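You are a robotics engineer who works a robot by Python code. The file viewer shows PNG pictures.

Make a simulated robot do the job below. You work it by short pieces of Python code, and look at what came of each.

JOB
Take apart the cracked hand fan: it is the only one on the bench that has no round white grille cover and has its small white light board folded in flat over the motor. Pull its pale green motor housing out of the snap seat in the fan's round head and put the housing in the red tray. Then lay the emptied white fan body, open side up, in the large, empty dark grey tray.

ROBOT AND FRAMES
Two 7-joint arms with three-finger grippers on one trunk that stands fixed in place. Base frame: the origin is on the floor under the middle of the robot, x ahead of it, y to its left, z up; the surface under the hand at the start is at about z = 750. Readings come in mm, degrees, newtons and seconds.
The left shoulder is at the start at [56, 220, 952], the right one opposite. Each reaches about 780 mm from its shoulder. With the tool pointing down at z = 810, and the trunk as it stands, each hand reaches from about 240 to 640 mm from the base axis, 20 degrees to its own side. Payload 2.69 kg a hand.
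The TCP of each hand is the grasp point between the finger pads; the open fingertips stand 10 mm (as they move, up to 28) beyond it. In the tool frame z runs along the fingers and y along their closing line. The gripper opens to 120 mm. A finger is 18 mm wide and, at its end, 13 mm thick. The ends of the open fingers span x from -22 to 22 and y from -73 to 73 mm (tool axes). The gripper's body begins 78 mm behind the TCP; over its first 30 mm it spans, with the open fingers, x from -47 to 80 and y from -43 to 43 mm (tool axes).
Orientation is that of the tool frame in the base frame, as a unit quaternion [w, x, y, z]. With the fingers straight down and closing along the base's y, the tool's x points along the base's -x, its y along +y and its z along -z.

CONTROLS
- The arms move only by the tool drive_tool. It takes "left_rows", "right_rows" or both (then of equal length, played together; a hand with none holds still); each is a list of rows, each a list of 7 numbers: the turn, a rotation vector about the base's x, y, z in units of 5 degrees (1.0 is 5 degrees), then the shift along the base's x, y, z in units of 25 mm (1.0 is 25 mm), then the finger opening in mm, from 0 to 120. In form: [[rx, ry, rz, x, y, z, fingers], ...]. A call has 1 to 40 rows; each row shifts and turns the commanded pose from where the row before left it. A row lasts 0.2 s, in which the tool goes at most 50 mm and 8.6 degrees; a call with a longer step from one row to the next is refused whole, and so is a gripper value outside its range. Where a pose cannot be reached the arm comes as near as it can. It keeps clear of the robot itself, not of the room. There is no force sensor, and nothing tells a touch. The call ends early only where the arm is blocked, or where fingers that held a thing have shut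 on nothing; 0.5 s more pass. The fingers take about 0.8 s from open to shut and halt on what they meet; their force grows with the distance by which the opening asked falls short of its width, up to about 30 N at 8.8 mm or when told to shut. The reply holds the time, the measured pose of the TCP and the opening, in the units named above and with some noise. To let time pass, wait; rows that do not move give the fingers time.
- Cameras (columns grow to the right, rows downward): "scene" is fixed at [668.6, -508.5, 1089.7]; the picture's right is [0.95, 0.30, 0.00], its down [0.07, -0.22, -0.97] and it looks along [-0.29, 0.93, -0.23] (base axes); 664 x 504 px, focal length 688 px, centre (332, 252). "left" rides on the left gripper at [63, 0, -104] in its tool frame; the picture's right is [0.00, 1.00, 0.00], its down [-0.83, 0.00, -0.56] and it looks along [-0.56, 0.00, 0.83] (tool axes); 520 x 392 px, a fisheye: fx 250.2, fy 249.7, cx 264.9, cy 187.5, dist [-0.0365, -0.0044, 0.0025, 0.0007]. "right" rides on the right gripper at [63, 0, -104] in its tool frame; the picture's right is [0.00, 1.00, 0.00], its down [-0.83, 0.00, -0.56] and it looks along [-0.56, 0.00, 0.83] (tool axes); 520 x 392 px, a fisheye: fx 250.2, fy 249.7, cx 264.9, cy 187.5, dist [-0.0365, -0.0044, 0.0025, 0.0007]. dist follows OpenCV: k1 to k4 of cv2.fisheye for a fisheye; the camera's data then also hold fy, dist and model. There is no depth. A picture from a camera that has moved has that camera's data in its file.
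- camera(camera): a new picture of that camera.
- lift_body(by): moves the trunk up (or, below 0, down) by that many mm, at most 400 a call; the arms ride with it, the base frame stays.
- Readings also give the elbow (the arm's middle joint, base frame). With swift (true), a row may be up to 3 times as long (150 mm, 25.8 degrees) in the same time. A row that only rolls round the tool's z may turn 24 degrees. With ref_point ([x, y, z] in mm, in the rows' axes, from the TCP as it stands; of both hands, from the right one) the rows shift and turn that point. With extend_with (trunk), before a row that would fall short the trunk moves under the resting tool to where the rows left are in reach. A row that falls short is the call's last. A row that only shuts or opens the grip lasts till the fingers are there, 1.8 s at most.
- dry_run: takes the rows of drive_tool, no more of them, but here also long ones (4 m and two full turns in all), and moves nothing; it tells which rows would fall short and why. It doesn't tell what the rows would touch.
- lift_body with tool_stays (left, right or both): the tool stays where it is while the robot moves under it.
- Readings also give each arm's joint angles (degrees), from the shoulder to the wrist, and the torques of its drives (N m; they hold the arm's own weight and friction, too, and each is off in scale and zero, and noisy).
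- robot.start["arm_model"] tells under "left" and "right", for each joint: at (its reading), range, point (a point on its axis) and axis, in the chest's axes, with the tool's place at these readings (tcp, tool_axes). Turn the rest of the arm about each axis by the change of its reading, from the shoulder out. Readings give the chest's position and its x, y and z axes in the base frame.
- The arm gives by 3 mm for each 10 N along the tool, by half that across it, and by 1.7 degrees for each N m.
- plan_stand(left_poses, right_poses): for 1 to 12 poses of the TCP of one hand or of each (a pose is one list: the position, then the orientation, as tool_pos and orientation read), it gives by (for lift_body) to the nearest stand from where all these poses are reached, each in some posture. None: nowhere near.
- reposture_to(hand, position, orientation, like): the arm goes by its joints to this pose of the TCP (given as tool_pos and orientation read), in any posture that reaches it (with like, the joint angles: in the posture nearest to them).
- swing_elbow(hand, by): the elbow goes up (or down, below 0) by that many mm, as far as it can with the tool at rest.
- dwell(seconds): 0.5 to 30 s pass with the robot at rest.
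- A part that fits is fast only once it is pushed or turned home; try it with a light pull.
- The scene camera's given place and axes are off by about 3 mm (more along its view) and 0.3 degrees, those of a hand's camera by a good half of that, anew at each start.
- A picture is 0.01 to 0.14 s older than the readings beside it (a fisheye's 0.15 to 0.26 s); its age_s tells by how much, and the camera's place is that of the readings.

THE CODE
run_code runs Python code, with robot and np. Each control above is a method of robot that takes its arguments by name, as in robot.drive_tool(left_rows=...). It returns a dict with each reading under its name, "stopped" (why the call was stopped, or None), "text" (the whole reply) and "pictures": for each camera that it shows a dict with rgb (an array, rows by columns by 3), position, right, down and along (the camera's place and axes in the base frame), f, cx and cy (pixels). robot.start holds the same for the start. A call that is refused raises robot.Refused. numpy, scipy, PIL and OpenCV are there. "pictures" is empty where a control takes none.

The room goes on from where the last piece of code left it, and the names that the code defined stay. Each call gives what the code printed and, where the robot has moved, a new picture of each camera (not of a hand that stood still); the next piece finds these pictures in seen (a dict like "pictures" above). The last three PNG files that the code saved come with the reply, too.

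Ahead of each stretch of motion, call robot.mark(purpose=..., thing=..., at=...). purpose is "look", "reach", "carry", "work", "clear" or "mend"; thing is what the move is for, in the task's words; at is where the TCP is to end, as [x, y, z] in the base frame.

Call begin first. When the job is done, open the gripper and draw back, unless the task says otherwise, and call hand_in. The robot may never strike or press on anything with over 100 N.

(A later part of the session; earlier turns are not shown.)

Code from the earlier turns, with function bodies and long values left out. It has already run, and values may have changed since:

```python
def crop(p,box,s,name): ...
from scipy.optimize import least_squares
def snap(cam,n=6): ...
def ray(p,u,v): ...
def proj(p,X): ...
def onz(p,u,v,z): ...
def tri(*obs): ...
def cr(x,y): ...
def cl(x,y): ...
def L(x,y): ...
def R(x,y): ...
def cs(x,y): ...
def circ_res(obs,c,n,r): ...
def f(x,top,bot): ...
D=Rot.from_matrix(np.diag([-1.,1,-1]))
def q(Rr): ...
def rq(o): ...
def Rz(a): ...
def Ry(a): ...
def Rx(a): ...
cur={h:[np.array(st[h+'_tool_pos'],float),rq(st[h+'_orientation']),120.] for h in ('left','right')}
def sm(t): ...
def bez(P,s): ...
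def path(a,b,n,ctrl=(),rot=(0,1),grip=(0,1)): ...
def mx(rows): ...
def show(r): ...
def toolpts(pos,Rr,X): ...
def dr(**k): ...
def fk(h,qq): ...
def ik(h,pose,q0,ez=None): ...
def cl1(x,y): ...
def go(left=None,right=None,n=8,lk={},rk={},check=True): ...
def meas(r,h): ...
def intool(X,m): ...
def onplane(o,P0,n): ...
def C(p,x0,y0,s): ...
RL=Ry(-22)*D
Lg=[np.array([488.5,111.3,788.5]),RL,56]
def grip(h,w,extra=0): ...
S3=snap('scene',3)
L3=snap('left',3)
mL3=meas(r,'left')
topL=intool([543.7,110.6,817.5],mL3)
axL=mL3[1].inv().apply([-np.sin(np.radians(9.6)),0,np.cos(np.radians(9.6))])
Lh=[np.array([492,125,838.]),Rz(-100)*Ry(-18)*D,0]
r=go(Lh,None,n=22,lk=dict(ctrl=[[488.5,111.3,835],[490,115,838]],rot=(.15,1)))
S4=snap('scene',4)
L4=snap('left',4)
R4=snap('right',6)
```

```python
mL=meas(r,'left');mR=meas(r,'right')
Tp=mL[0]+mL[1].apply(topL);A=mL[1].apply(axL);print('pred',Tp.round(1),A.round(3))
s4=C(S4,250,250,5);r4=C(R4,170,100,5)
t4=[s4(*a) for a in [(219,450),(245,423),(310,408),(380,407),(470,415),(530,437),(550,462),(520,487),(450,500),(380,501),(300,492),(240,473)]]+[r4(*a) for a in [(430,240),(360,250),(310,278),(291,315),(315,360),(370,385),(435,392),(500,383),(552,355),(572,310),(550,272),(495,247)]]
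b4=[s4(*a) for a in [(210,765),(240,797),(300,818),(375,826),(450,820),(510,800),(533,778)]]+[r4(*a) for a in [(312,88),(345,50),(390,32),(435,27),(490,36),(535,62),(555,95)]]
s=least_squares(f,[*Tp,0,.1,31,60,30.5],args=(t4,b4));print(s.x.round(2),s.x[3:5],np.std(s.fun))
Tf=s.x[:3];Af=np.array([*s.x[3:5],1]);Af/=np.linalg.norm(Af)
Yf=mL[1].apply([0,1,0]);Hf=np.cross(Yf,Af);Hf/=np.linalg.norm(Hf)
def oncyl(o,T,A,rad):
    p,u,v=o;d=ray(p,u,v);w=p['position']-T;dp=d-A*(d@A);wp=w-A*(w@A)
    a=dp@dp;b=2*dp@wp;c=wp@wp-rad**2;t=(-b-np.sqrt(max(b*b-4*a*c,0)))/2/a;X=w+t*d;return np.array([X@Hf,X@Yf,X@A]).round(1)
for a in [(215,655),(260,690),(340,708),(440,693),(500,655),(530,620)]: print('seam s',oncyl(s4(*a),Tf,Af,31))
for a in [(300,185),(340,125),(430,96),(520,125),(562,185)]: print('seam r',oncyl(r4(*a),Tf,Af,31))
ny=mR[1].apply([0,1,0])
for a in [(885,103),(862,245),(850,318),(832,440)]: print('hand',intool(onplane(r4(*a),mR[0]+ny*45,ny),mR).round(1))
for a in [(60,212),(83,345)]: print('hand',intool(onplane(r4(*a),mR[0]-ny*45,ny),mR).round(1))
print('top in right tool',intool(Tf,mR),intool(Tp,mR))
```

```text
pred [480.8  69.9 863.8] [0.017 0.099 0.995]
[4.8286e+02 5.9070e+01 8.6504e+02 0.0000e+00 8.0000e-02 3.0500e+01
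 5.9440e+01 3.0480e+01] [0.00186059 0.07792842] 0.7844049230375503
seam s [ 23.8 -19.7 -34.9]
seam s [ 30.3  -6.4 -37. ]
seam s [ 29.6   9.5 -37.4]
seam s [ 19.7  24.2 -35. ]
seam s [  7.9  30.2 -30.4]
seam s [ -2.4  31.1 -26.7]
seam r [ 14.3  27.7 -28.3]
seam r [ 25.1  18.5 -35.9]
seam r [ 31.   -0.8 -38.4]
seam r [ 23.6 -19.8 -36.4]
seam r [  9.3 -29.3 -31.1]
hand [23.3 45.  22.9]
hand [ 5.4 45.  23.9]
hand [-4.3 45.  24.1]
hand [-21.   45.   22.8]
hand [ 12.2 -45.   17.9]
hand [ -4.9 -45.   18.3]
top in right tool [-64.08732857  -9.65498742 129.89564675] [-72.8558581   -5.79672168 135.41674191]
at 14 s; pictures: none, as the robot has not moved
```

```python
topL[1]=0;axL[1]=0;axL/=np.linalg.norm(axL)
Tp=mL[0]+mL[1].apply(topL);A=mL[1].apply(axL)
RR=Rz(80)*Ry(-28)*D
zt=RR.apply([0,0,1]);print('rel tilt',np.degrees(np.arccos(-zt@A)))
Pg=Tp-11.75*A+zt*(9.8-23.3);print(Pg)
Rpre=[Pg-zt*42,RR,84]
robot.mark(purpose='reach',thing='pale green motor housing',at=Rpre[0].round().tolist())
r=go(None,Rpre,n=8,rk=dict(ctrl=[Pg-zt*80+[-3,-15,0]]))
S5=snap('scene',4);L5=snap('left',4);R5=snap('right',6)
crop(S5,(230,250,430,430),5,'b.png');crop(R5,(160,60,380,260),5,'c.png')
```

```text
rel tilt 33.76530775875372
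[480.78503997  62.24148168 863.99731097]
[(np.float64(0.6), np.float64(20.8))]
stopped None t 16.2
left [492.2, 125.5, 839.0] cmd [492. 125. 838.] rot err [-0.07 -0.32  0.2 ] w 33.4 
  q [137.6, 35.6, 78.8, 82.9, -60.1, -81.3, -54.7] tq [13.11, -0.94, 10.54, -0.59, 0.4, 0.49, 0.03] elbow [297.2, 368.3, 1032.1]
right [476.7, 43.7, 901.0] cmd [477.4  42.8 901.1] rot err [ 0.03  0.25 -0.05] w 84.0 
  q [138.4, 19.0, 89.2, 83.0, -64.4, -70.8, -15.6] tq [19.98, 1.62, 7.63, -1.98, 0.19, 0.74, 0.26] elbow [321.5, -287.7, 1050.6]
at 16 s; pictures: scene, right, b.png, c.png
```

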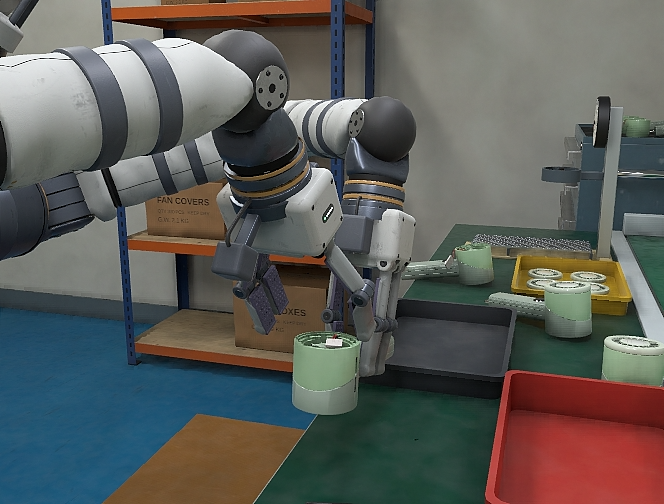

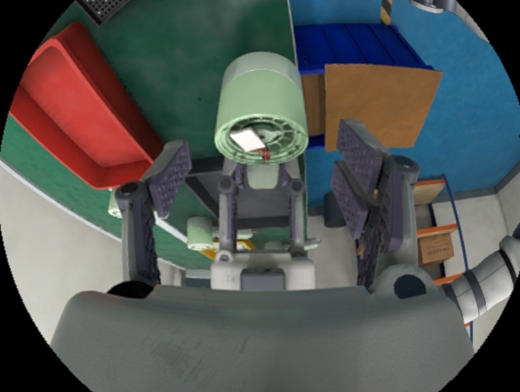

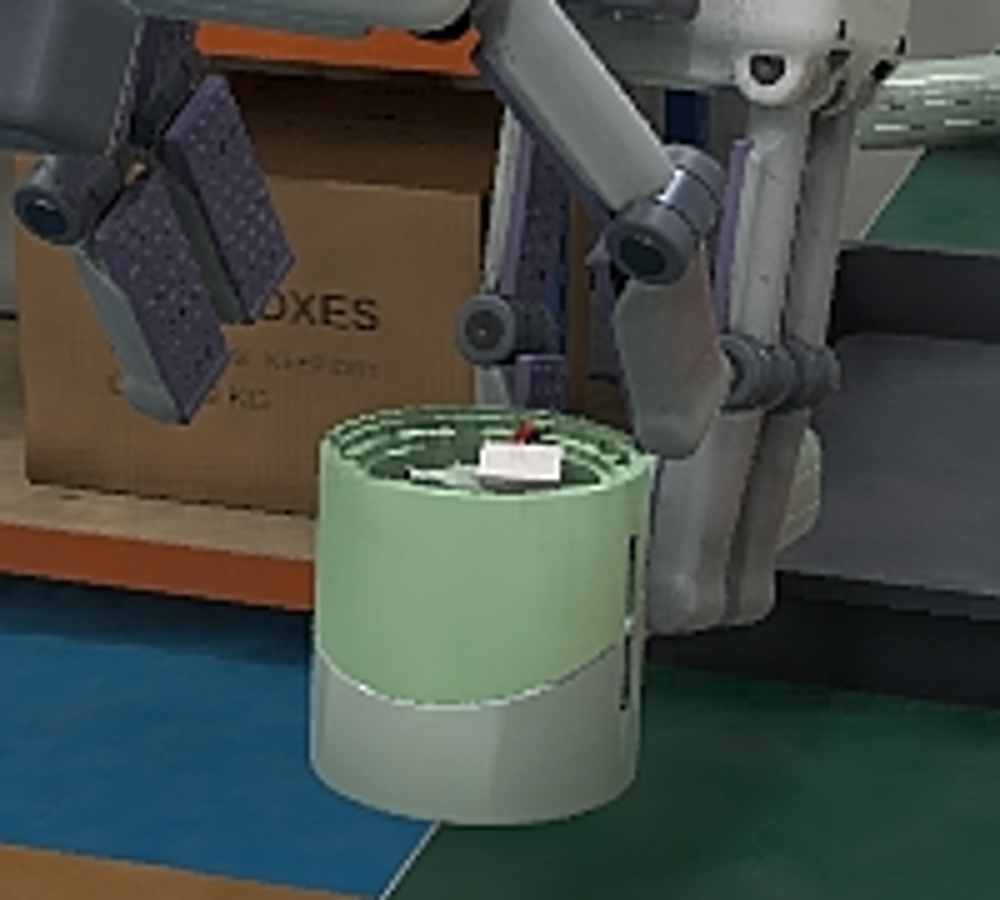

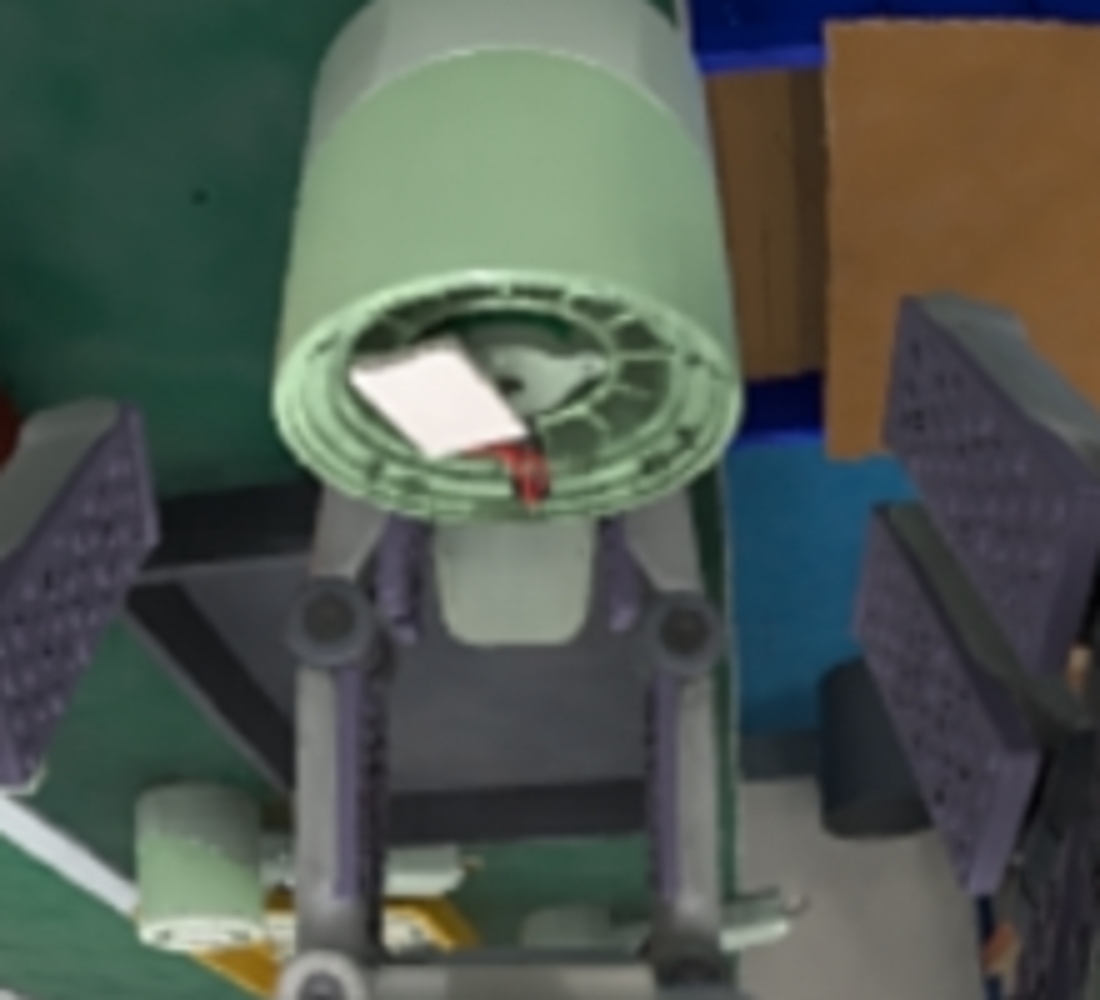

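```python
mL=meas(r,'left');mR=meas(r,'right');Tp=mL[0]+mL[1].apply(topL);A=mL[1].apply(axL)
r5=C(R5,160,60,5);s5=C(S5,230,250,5)
t5=[r5(*a) for a in [(500,269),(400,283),(320,322),(274,400),(305,470),(390,512),(510,523),(630,510),(715,465),(742,395),(700,322),(610,281)]]
for rad in (30.5,31):
    s=least_squares(lambda x:circ_res(t5,x,A,rad),Tp);print(rad,s.x.round(1),intool(s.x,mR).round(1),np.std(s.fun))
print('pred',Tp.round(1),intool(Tp,mR).round(1))
ny=mR[1].apply([0,1,0])
for a in [(905,297),(884,445),(873,510),(855,635)]: print('hand',intool(onplane(r5(*a),mR[0]+ny*42,ny),mR).round(1))
for a in [(136,405),(160,540)]: print('hand',intool(onplane(r5(*a),mR[0]-ny*42,ny),mR).round(1))
X=toolpts(*mR,[[22,42,20],[4,42,20],[-4,42,20],[-22,42,20],[9,-42,20]])
print((proj(S5,X)+.5-[230,250])*5,'obs',[(186,424),(229,355),(248,322),(293,257),(650,455)])
s=least_squares(lambda x:circ_res(t4[:12],np.array([x[0],Tp[1],x[1]]),A,x[2]),[Tp[0],Tp[2],31]);print(s.x)
```

```text
30.5 [481.9  63.1 862.5] [ 0.4 -1.9 43.4] 0.4055493341333188
31 [482.3  65.1 860.8] [-0.6 -1.9 45.8] 0.4055493338498594
pred [482.4  69.7 864.2] [-6.2 -1.2 44.9]
hand [25.2 42.  23.1]
hand [ 6.8 42.  23.5]
hand [-2.1 42.  24. ]
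hand [-19.3  42.   22.9]
hand [ 14.4 -42.   16.3]
hand [ -3.3 -42.   17.8]
[[190.03898498 417.0609565 ]
 [235.6094187  348.12342274]
 [255.33030635 318.29027771]
 [298.55625007 252.89941546]
 [632.09040631 442.59262608]] obs [(186, 424), (229, 355), (248, 322), (293, 257), (650, 455)]
[480.78068985 861.6070168   31.56902711]
at 16 s; pictures: none, as the robot has not moved
```

```python
Te=np.array([482.2,68.3,863.5])
Pg=Te-RR.apply([-6.5,0,3.9]);print(Pg)
robot.mark(purpose='reach',thing='pale green motor housing',at=Pg.round().tolist())
r=go(None,[Pg,RR,76],n=5)
S6=snap('scene',3);L6=snap('left',4);R6=snap('right',4)
crop(L6,(160,150,380,310),5,'a.png');crop(S6,(230,250,430,430),5,'b.png');crop(R6,(160,50,380,250),5,'c.png')
```

```text
[480.8854662   60.84490836 863.89193045]
[(np.float64(0.0), np.float64(12.3))]
stopped None t 17.6
left [492.2, 125.4, 839.1] cmd [492. 125. 838.] rot err [-0.07 -0.32  0.2 ] w 33.4 
  q [137.6, 35.6, 78.8, 82.9, -60.1, -81.3, -54.7] tq [12.77, -0.71, 10.41, -0.58, 0.38, 0.46, 0.03] elbow [297.2, 368.3, 1032.1]
right [481.4, 60.9, 863.9] cmd [480.9  60.8 863.9] rot err [-0.07  0.16  0.01] w 76.0 
  q [135.6, 16.3, 86.3, 82.6, -66.6, -66.2, -15.1] tq [19.52, 1.58, 7.65, -1.7, 0.14, 0.76, 0.26] elbow [329.1, -274.0, 1037.0]
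at 18 s; pictures: scene, right, a.png, b.png, c.png
```

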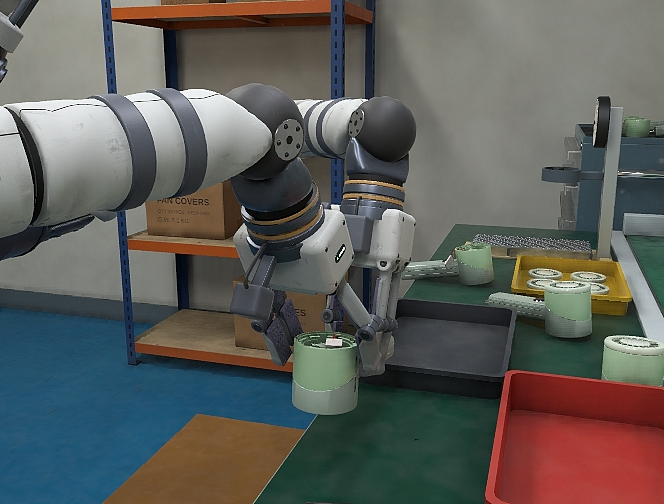

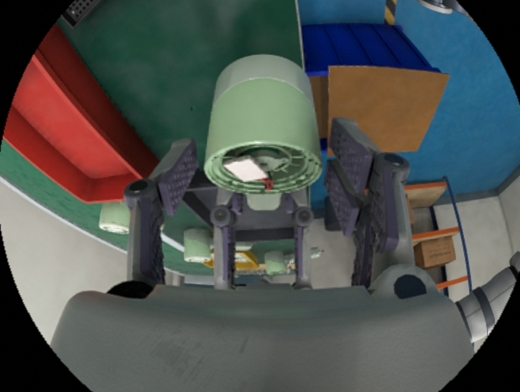

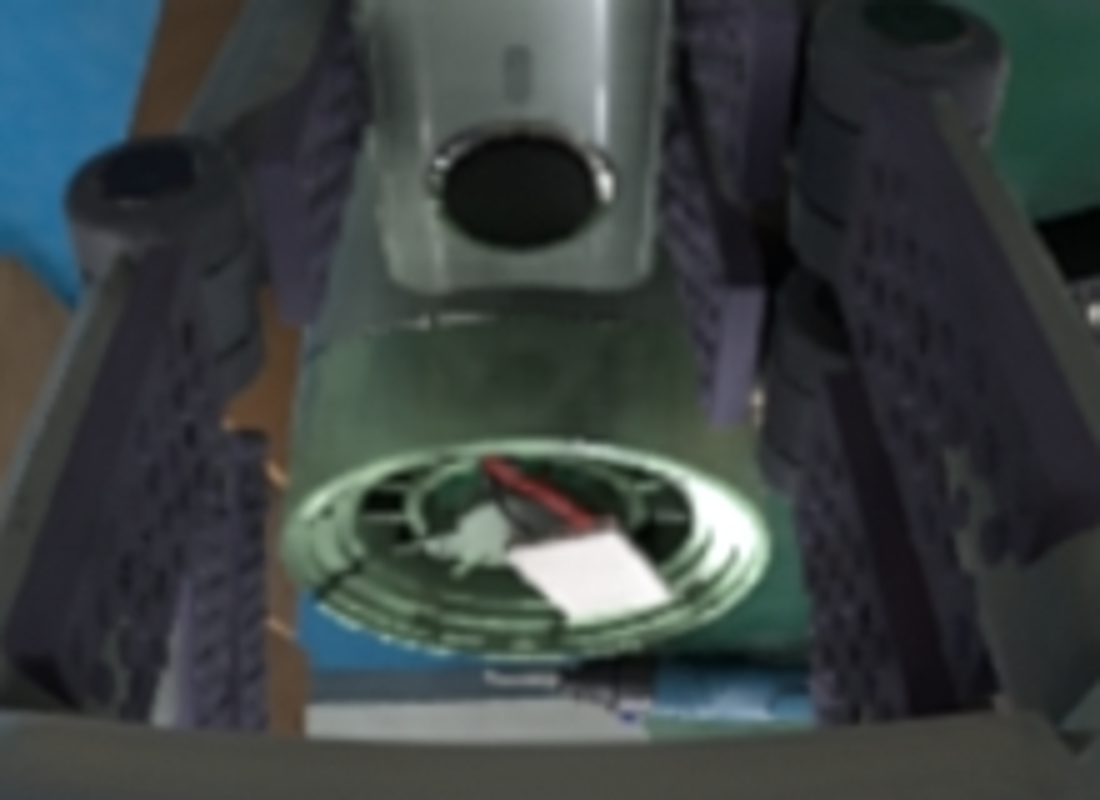

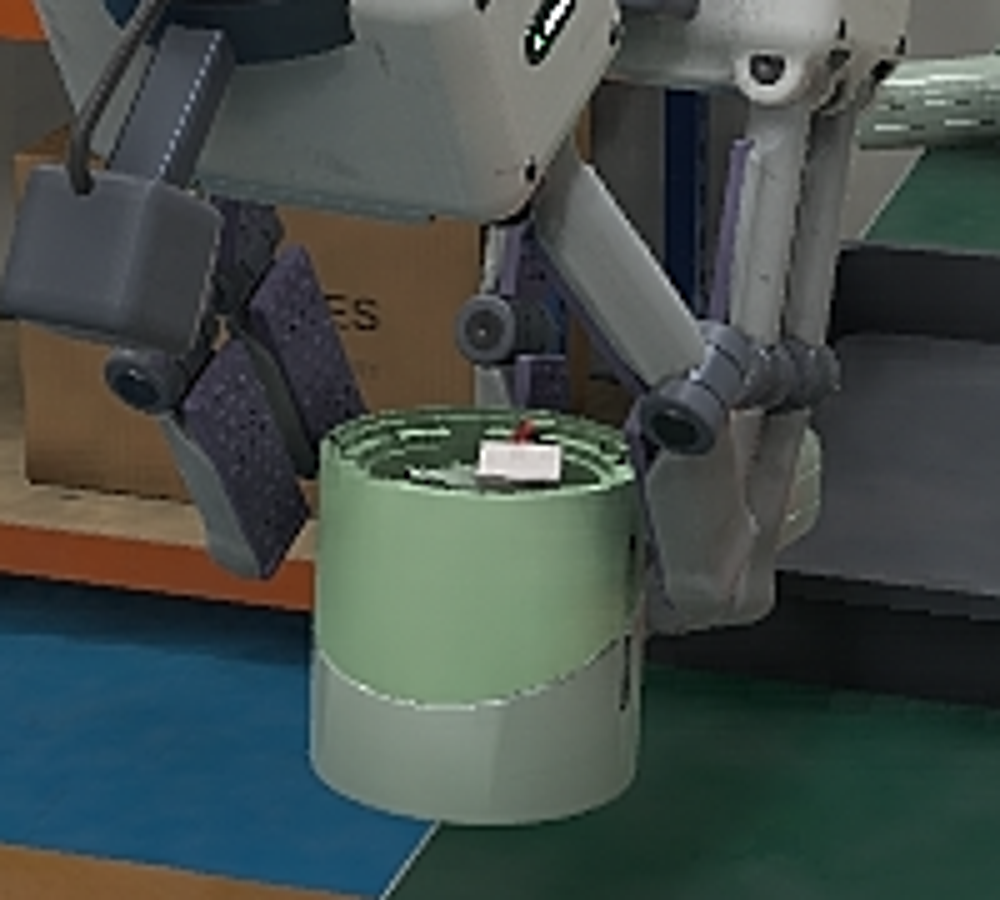

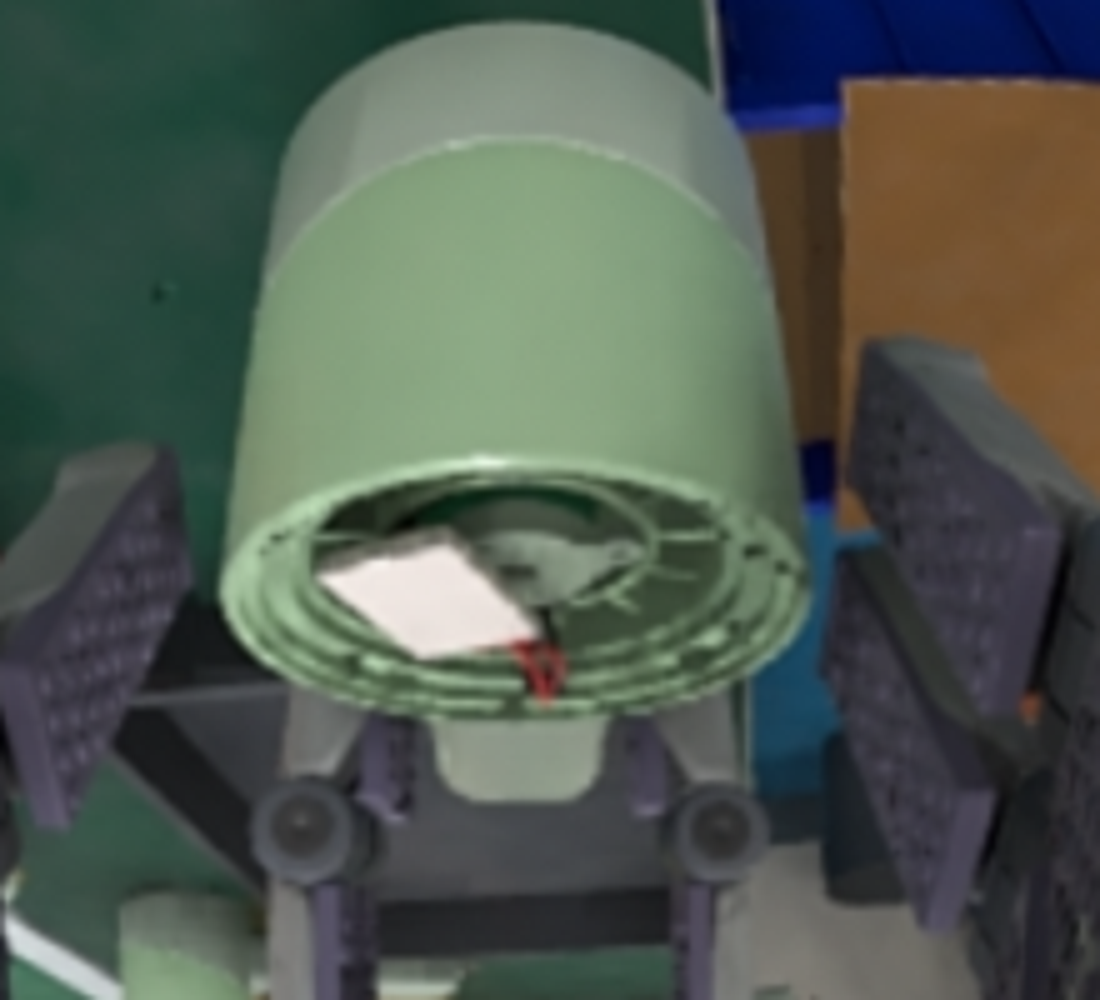

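```python
mR=meas(r,'right');s6=C(S6,230,250,5);r6=C(R6,160,50,5);l6=C(L6,160,150,5)
ny=mR[1].apply([0,1,0])
for a in [(265,580),(308,515),(303,243),(232,340)]: print('scene',intool(onplane(s6(*a),mR[0]+ny*38,ny),mR).round(1))
X=toolpts(*mR,[[22,38,21.5],[4,38,21.5],[-22,38,-25],[4,38,-25],[-22,38,21.5],[-4,38,21.5]])
print((proj(S6,X)+.5-[230,250])*5);print((proj(L6,X)+.5-[160,150])*5)
t6=[r6(*a) for a in [(500,455),(370,472),(270,520),(222,590),(260,660),(380,707),(520,720),(660,704),(770,652),(808,585),(755,515),(640,468)]]
b6=[r6(*a) for a in [(290,150),(350,75),(440,32),(520,21),(610,35),(690,82),(740,150)]]
# right camera bias from finger corners
fo=[r6(*a) for a in [(868,343),(845,490),(838,552),(820,672),(168,448),(193,580)]]
FX=toolpts(*mR,[[22,38,21.3],[4,38,21.3],[-4,38,21.3],[-22,38,21.3],[9,-38,21.3],[-9,-38,21.3]])
dd=np.array([[u,v] for p,u,v in fo])-proj(R6,FX);print(dd.round(1))
b=dd.mean(0);R6c=dict(R6);R6c['cx']+=b[0];R6c['cy']+=b[1]
fix=lambda o:[(R6c,u,v) for p,u,v in o]
for rad in (30.5,31,31.5):
    s=least_squares(lambda x:circ_res(fix(t6),x[:3],A,rad)+circ_res(fix(b6),x[:3]-A*x[3],A,rad),[*Tp,60]);print(rad,s.x.round(1),intool(s.x[:3],mR).round(1),np.std(s.fun))
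    print([oncyl((R6c,*r6(*a)[1:]),s.x[:3],A,rad) for a in [(265,285),(300,232),(400,158),(520,138),(640,162),(720,220),(768,290)]])
```

```text
scene [23.4 38.  18.6]
scene [ 5.8 38.  19.5]
scene [-19.3  38.  -29.2]
scene [  8.6  38.  -30.9]
[[272.53527946 584.66555789]
 [315.00648022 515.12574194]
 [315.18399108 248.93230105]
 [252.24709431 344.84428196]
 [373.75289427 418.93786055]
 [333.40133651 485.00709924]]
[[273.99702911 435.73776877]
 [248.16706412 437.58480342]
 [211.68915093 815.40410783]
 [255.73031099 760.7794769 ]
 [200.12400103 440.8253741 ]
 [234.93674275 438.50257302]]
[[-1.2 -1.4]
 [-2.1 -1.3]
 [-1.8 -1.1]
 [-1.5 -2.5]
 [-4.5 -1.1]
 [-3.  -2.2]]
30.5 [482.2  67.1 861.   59.6] [-4.1  0.2  5.5] 0.4910479649095166
[array([ 13.5,  27.8, -35.3]), array([ 21.1,  22.9, -36.2]), array([ 29.1,  11.8, -39. ]), array([ 31.5,  -0.5, -39.4]), array([ 28.6, -12.8, -39. ]), array([ 22.2, -21.8, -36.9]), array([  9.1, -29.4, -38.3])]
31 [482.6  68.9 859.9  60.6] [-5.2  0.2  7.3] 0.49104796535226236
[array([ 13.7,  28.3, -35.9]), array([ 21.4,  23.3, -36.8]), array([ 29.6,  12. , -39.7]), array([ 32. ,  -0.5, -40. ]), array([ 29.1, -13. , -39.6]), array([ 22.6, -22.1, -37.5]), array([  9.3, -29.9, -39. ])]
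31.5 [482.9  70.7 858.8  61.5] [-6.3  0.2  9.1] 0.49104796102108333
[array([ 13.9,  28.7, -36.4]), array([ 21.8,  23.7, -37.4]), array([ 30.1,  12.2, -40.3]), array([ 32.5,  -0.5, -40.7]), array([ 29.5, -13.2, -40.2]), array([ 22.9, -22.5, -38.1]), array([  9.4, -30.4, -39.6])]
at 18 s; pictures: none, as the robot has not moved
```

```python
Pg2=Pg+RR.apply([1.2,0,4.0])
robot.mark(purpose='reach',thing='pale green motor housing',at=Pg2.round().tolist())
d=(Pg2-Pg)/25
r=robot.drive_tool(right_rows=[[0,0,0,*(d*.6),72],[0,0,0,*(d*.4),68],[0,0,0,0,0,0,0]])
cur['right']=[Pg2,RR,0];show(r);r_before=r
S7=snap('scene',3);L7=snap('left',4);R7=snap('right',4)
crop(L7,(160,150,380,310),5,'a.png');crop(S7,(230,250,430,430),5,'b.png');crop(R7,(160,50,380,250),5,'c.png')
```

```text
stopped None t 19.4
left [492.0, 125.3, 838.9] cmd [492. 125. 838.] rot err [-0.07 -0.34  0.04] w 33.4 
  q [137.6, 35.6, 78.8, 82.9, -60.2, -81.3, -54.8] tq [13.11, -0.8, 10.3, -0.86, 0.2, 0.64, 0.15] elbow [297.2, 368.3, 1032.1]
right [480.3, 62.6, 859.8] cmd [481.   61.7 859.8] rot err [ 0.02  0.09 -0.09] w 60.4 
  q [135.4, 16.3, 85.8, 83.1, -67.0, -65.5, -14.7] tq [20.11, 1.7, 7.61, -1.4, 0.39, 0.55, 0.24] elbow [331.4, -273.5, 1036.0]
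at 19 s; pictures: scene, right, a.png, b.png, c.png
```

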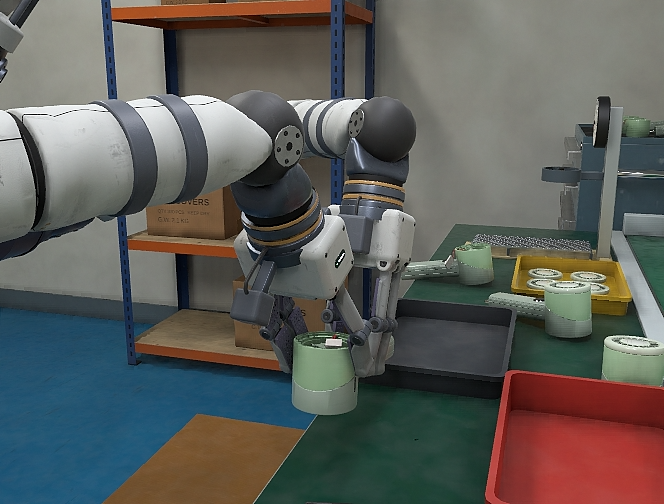

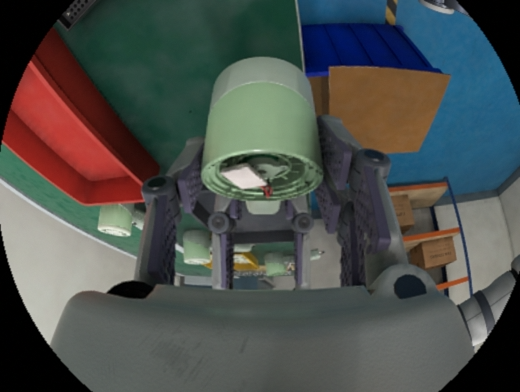

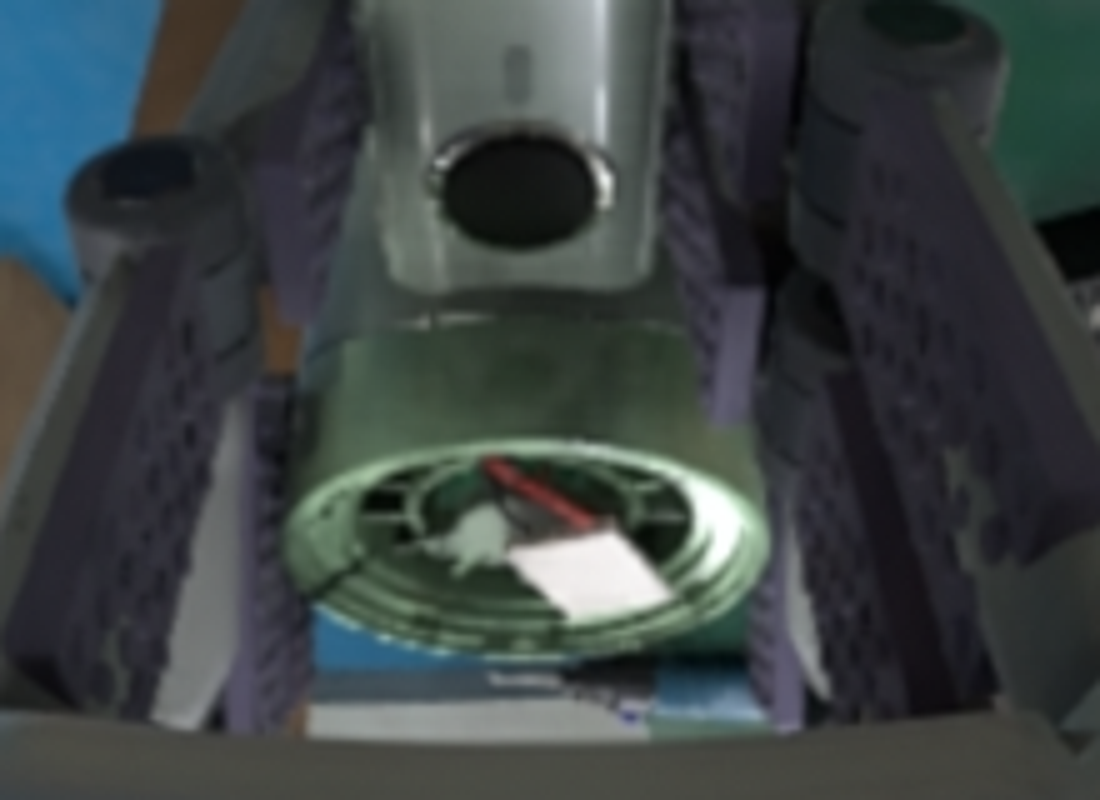

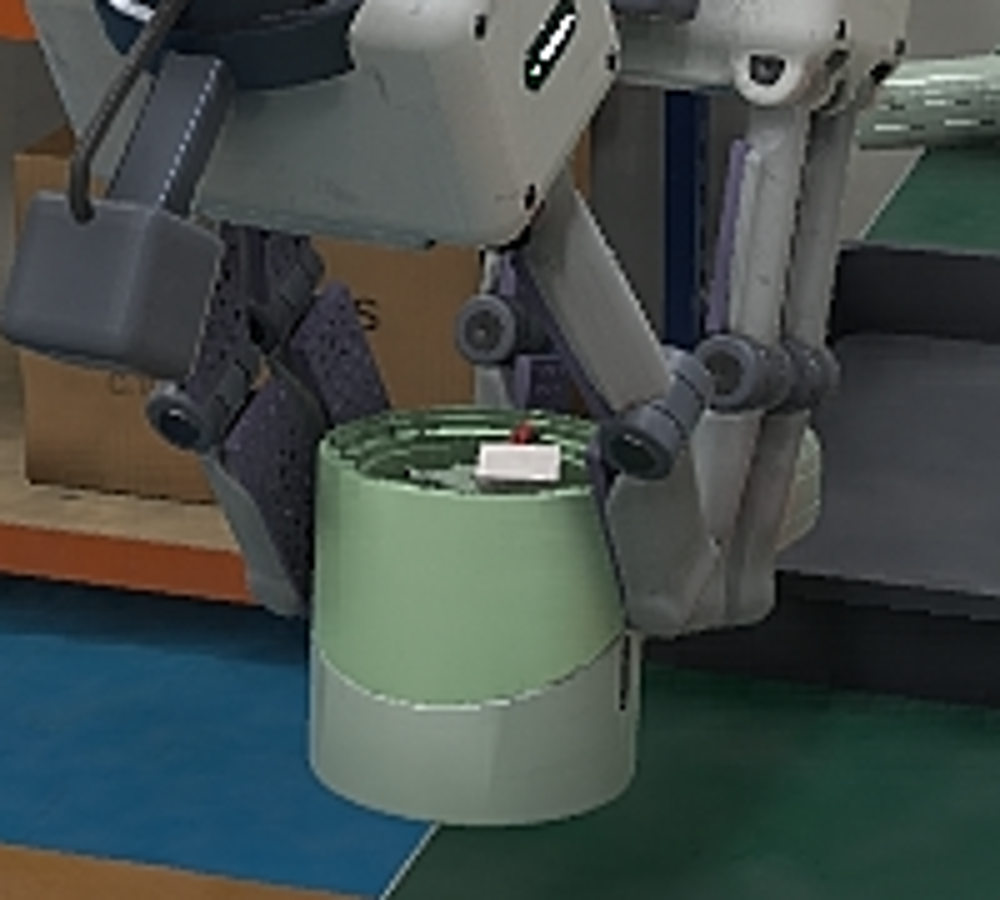

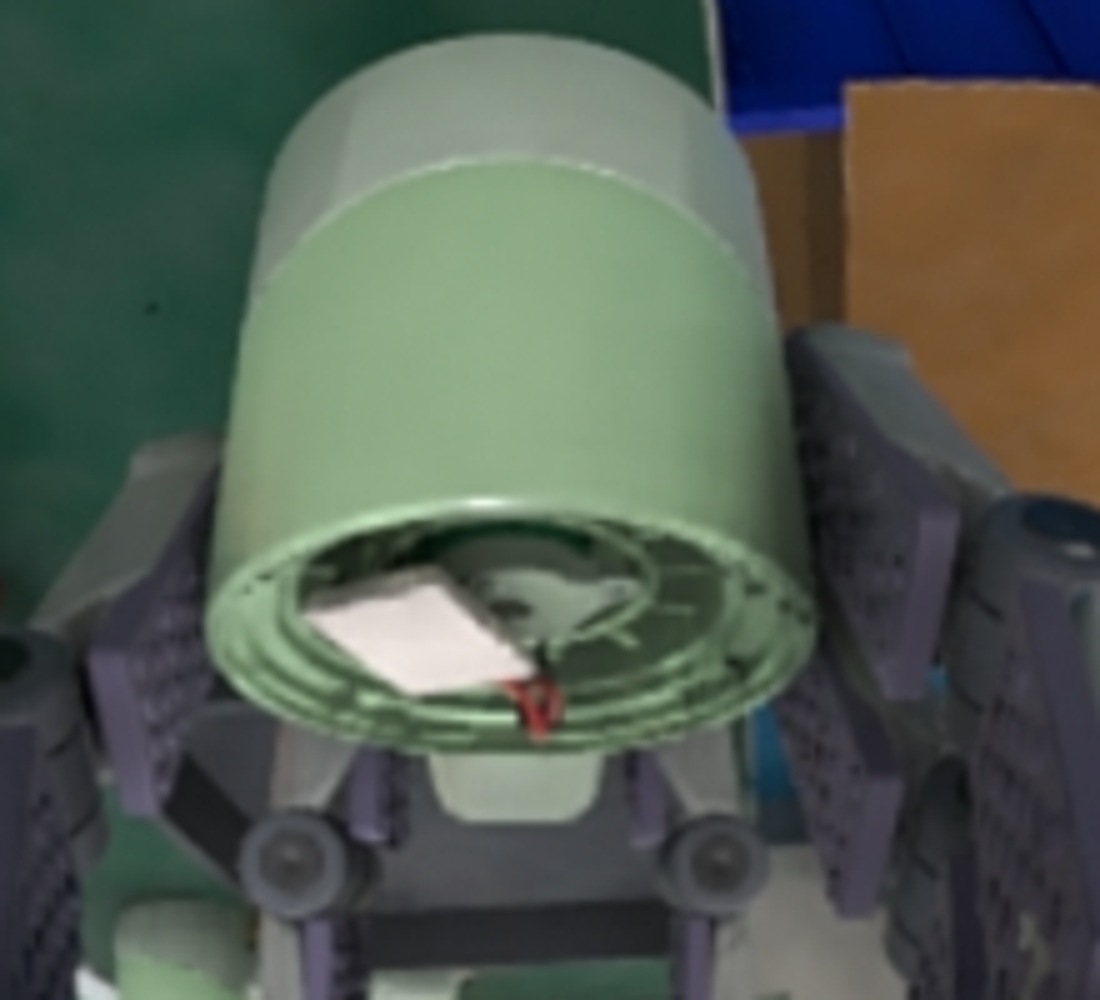

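```python
P1=Pg2+A*16
robot.mark(purpose='work',thing='pale green motor housing',at=P1.round().tolist())
r=go(None,[P1,RR,0],n=6)
S8=snap('scene',3);L8=snap('left',3);R8=snap('right',3)
crop(L8,(160,150,380,310),4,'a.png');crop(S8,(230,250,430,430),5,'b.png');crop(R8,(160,30,380,250),4,'c.png')
```

```text
[(np.float64(0.0), np.float64(3.9))]
stopped None t 21.1
left [491.9, 123.9, 846.1] cmd [492. 125. 838.] rot err [-1.39 -0.24 -0.05] w 33.4 
  q [137.7, 35.9, 79.5, 82.4, -59.1, -81.5, -55.3] tq [8.54, -1.39, 2.49, -0.62, -1.48, -0.67, 0.08] elbow [297.1, 367.7, 1028.3]
right [481.2, 63.6, 875.0] cmd [481.2  63.3 875.7] rot err [-0.38  0.22 -0.15] w 60.4 
  q [137.1, 15.4, 86.3, 81.4, -65.5, -67.2, -14.9] tq [27.75, 2.74, 11.9, -3.34, 0.92, 1.33, 0.11] elbow [330.3, -268.6, 1042.1]
at 21 s; pictures: scene, right, left, a.png, b.png, c.png
```

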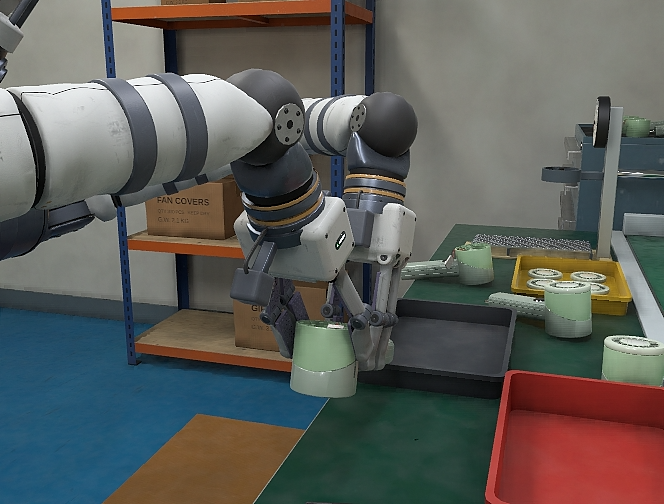

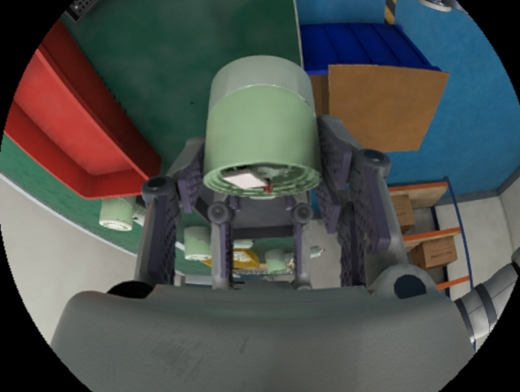

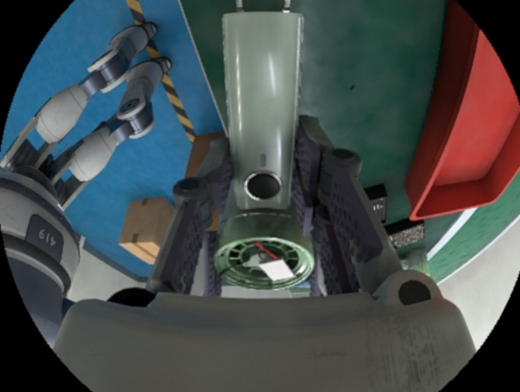

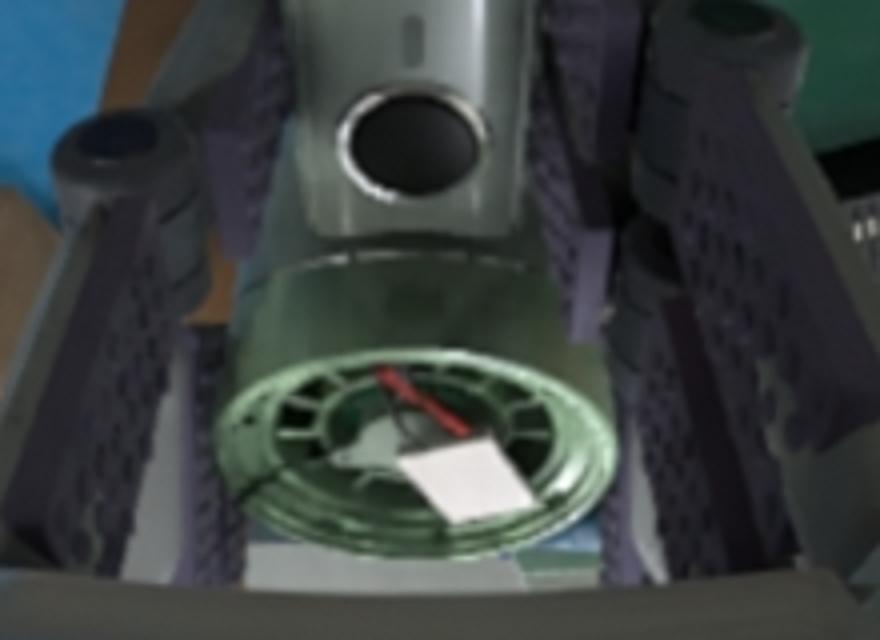

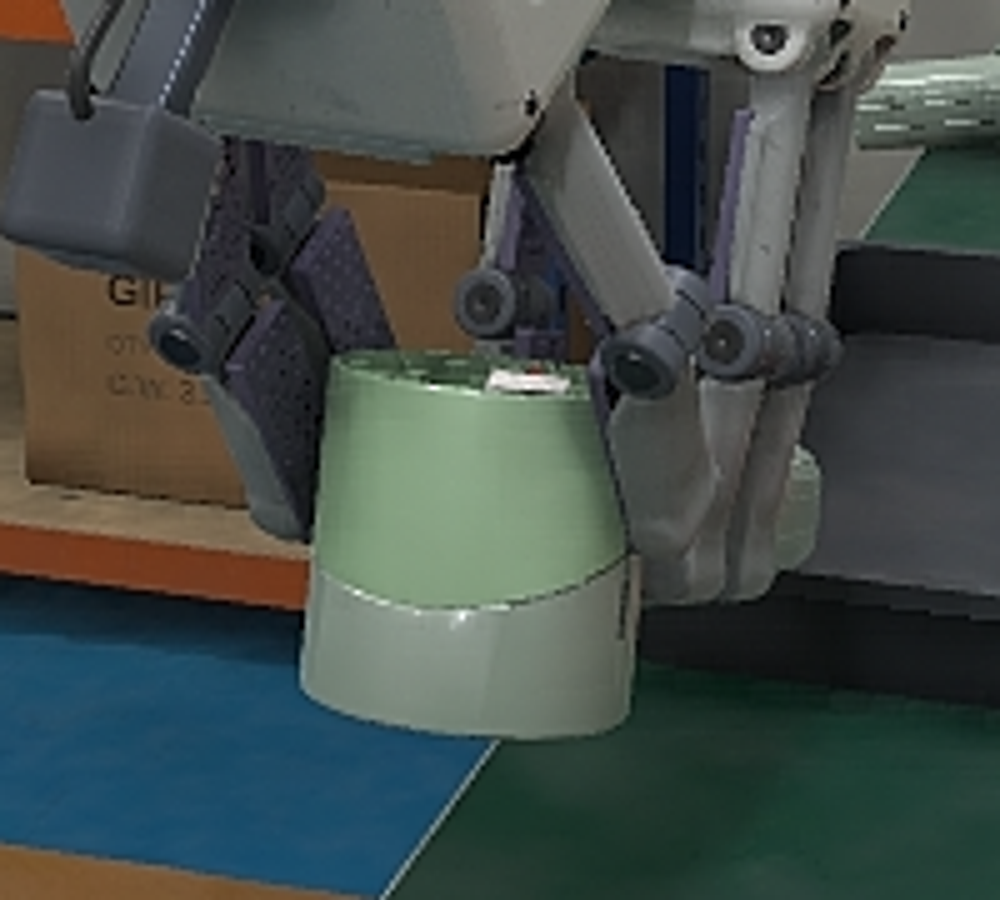

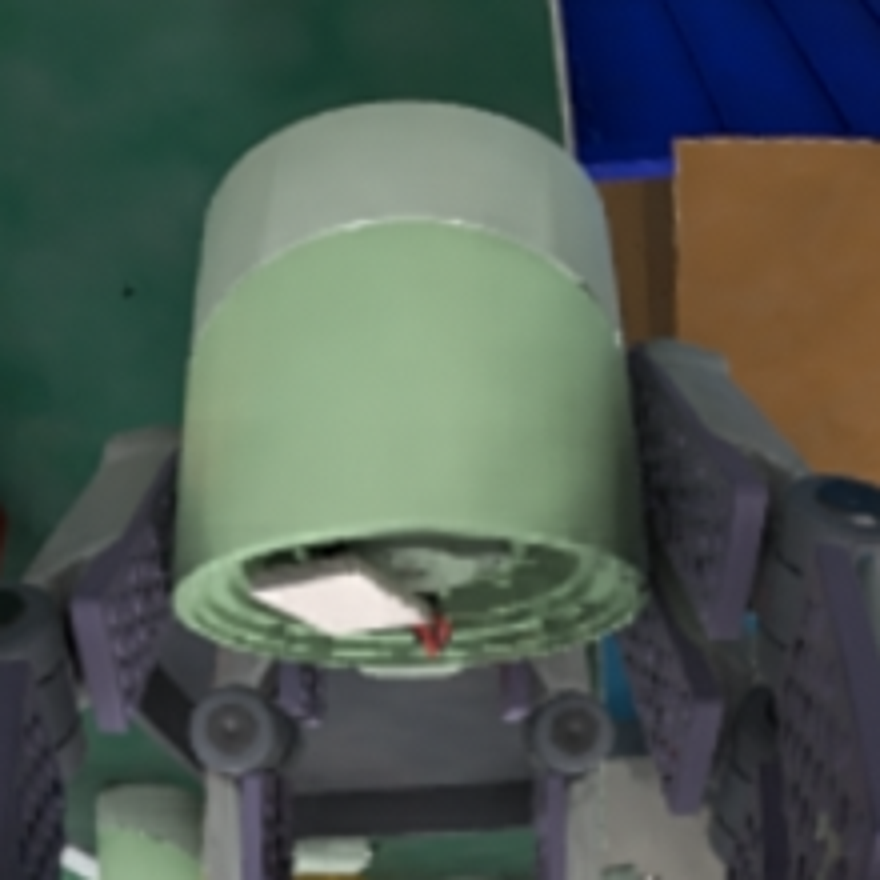

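```python
def wrench(h,r1,r0):
    p,Rr,pts,ax=fk(h,r1[h+'_joint angles']);J=np.c_[np.cross(ax,(p-pts)/1000),ax]
    dt=np.array(r1[h+'_joint torques'])-r0[h+'_joint torques'];W=np.array([1,1,1,1,4,4,6.])
    x=np.linalg.lstsq(J*W[:,None],dt*W,rcond=None)[0];return x.round(2),(J@x-dt).round(2)
print(wrench('left',r,r_before));print(wrench('right',r,r_before))
r8=r
mL=meas(r,'left');mR=meas(r,'right')
def fixR(p): p=dict(p);p['cx']+=b[0];p['cy']+=b[1];return p
rr=C(fixR(R8),160,30,4);ll=C(L8,160,150,4);ss=C(S8,230,250,5)
t8=[rr(*a) for a in [(410,520),(290,532),(205,565),(173,605),(210,640),(310,662),(420,668),(530,658),(620,630),(648,595),(610,555),(520,528)]]
b8=[rr(*a) for a in [(205,215),(250,148),(330,110),(410,100),(490,112),(560,148),(605,205)]]
tl=[ll(*a) for a in [(415,348),(320,357),(245,390),(213,440),(245,500),(320,545),(420,560),(520,543),(590,500),(618,440),(590,390),(510,358)]]
def ff(x,t,bb):
    n=np.array([x[3],x[4],1]);n/=np.linalg.norm(n);return circ_res(t,x[:3],n,31)+circ_res(bb,x[:3]-n*60.6,n,31)
for t,bb in [(t8,b8),(tl,[])]:
    s=least_squares(ff,[483,71,877,.04,.25],args=(t,bb));print(s.x.round(3),np.degrees(np.arctan(np.hypot(*s.x[3:]))),np.std(s.fun),intool(s.x[:3],mR).round(1),intool(s.x[:3],mL).round(1))
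```

```text
(array([  6.06,   0.87, -12.75,   1.13,   1.11,  -0.51]), array([-1.44,  0.22,  2.29, -0.  , -0.09, -0.07,  0.02]))
(array([ 3.16,  1.25, 17.83, -1.16,  1.03,  0.56]), array([-0.84,  0.05,  1.23, -0.  , -0.07, -0.05,  0.01]))
[4.82138e+02 7.17560e+01 8.74847e+02 2.40000e-02 2.21000e-01] 12.516464735815845 0.4389079244644773 [-7.2  0.5  3.9] [-59.6  -0.3  -9.6]
[4.81681e+02 7.38060e+01 8.75305e+02 3.50000e-02 2.28000e-01] 12.973650449562342 0.559416691390115 [-9.1  1.3  4.4] [-57.9  -1.1 -10.7]
at 21 s; pictures: none, as the robot has not moved
```

```python
A2=np.array([0.035,0.222,1]);A2/=np.linalg.norm(A2)
dl=np.array([0,-25,-45.5])
Lb=[np.array([492,124.3,845.])+dl,cur['left'][1],0]
RR2=Rz(80)*Ry(-24)*D
gc=cur['right'][0]+RR.apply([0,0,13])
Rb=[gc+dl-2.5*A2-RR2.apply([0,0,13]),RR2,0]
robot.mark(purpose='work',thing='cracked hand fan, braced on the bench for the pull',at=Lb[0].round().tolist())
r=go(Lb,Rb,n=9,lk=dict(ctrl=[cur['left'][0]+[0,-20,-12]]),rk=dict(ctrl=[cur['right'][0]+[0,-20,-17]]))
print(wrench('left',r,r_before));print(wrench('right',r,r_before))
S9=snap('scene',3);L9=snap('left',3);R9=snap('right',3)
crop(L9,(160,150,380,310),4,'a.png');crop(S9,(230,300,430,480),5,'b.png');crop(R9,(160,30,380,250),4,'c.png')
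```

```text
[(np.float64(0.0), np.float64(7.7)), (np.float64(0.7), np.float64(8.9))]
stopped None t 23.2
left [491.2, 97.9, 801.5] cmd [492.   99.3 799.5] rot err [-0.37  0.04  0.22] w 32.7 
  q [134.7, 32.5, 76.8, 83.9, -61.6, -75.6, -52.5] tq [12.43, 0.05, 7.19, -0.75, -0.41, -0.56, -0.01] elbow [311.0, 351.8, 1018.8]
right [481.6, 40.5, 832.8] cmd [481.3  38.5 828.2] rot err [ 0.75 -0.07 -0.12] w 60.4 
  q [134.5, 18.4, 83.4, 85.5, -68.6, -65.8, -15.0] tq [20.23, 3.27, 7.22, -2.1, -0.15, -0.03, 0.19] elbow [332.1, -286.8, 1026.0]
(array([-0.56,  3.88, -2.46,  0.35,  0.2 , -0.24]), array([-0.68,  0.13,  1.06, -0.  , -0.05, -0.03,  0.01]))
(array([ 1.15, -3.45,  0.45, -0.09, -0.01,  0.05]), array([ 0.21, -0.02, -0.31,  0.  ,  0.02,  0.01, -0.  ]))
at 23 s; pictures: scene, right, left, a.png, b.png, c.png
```

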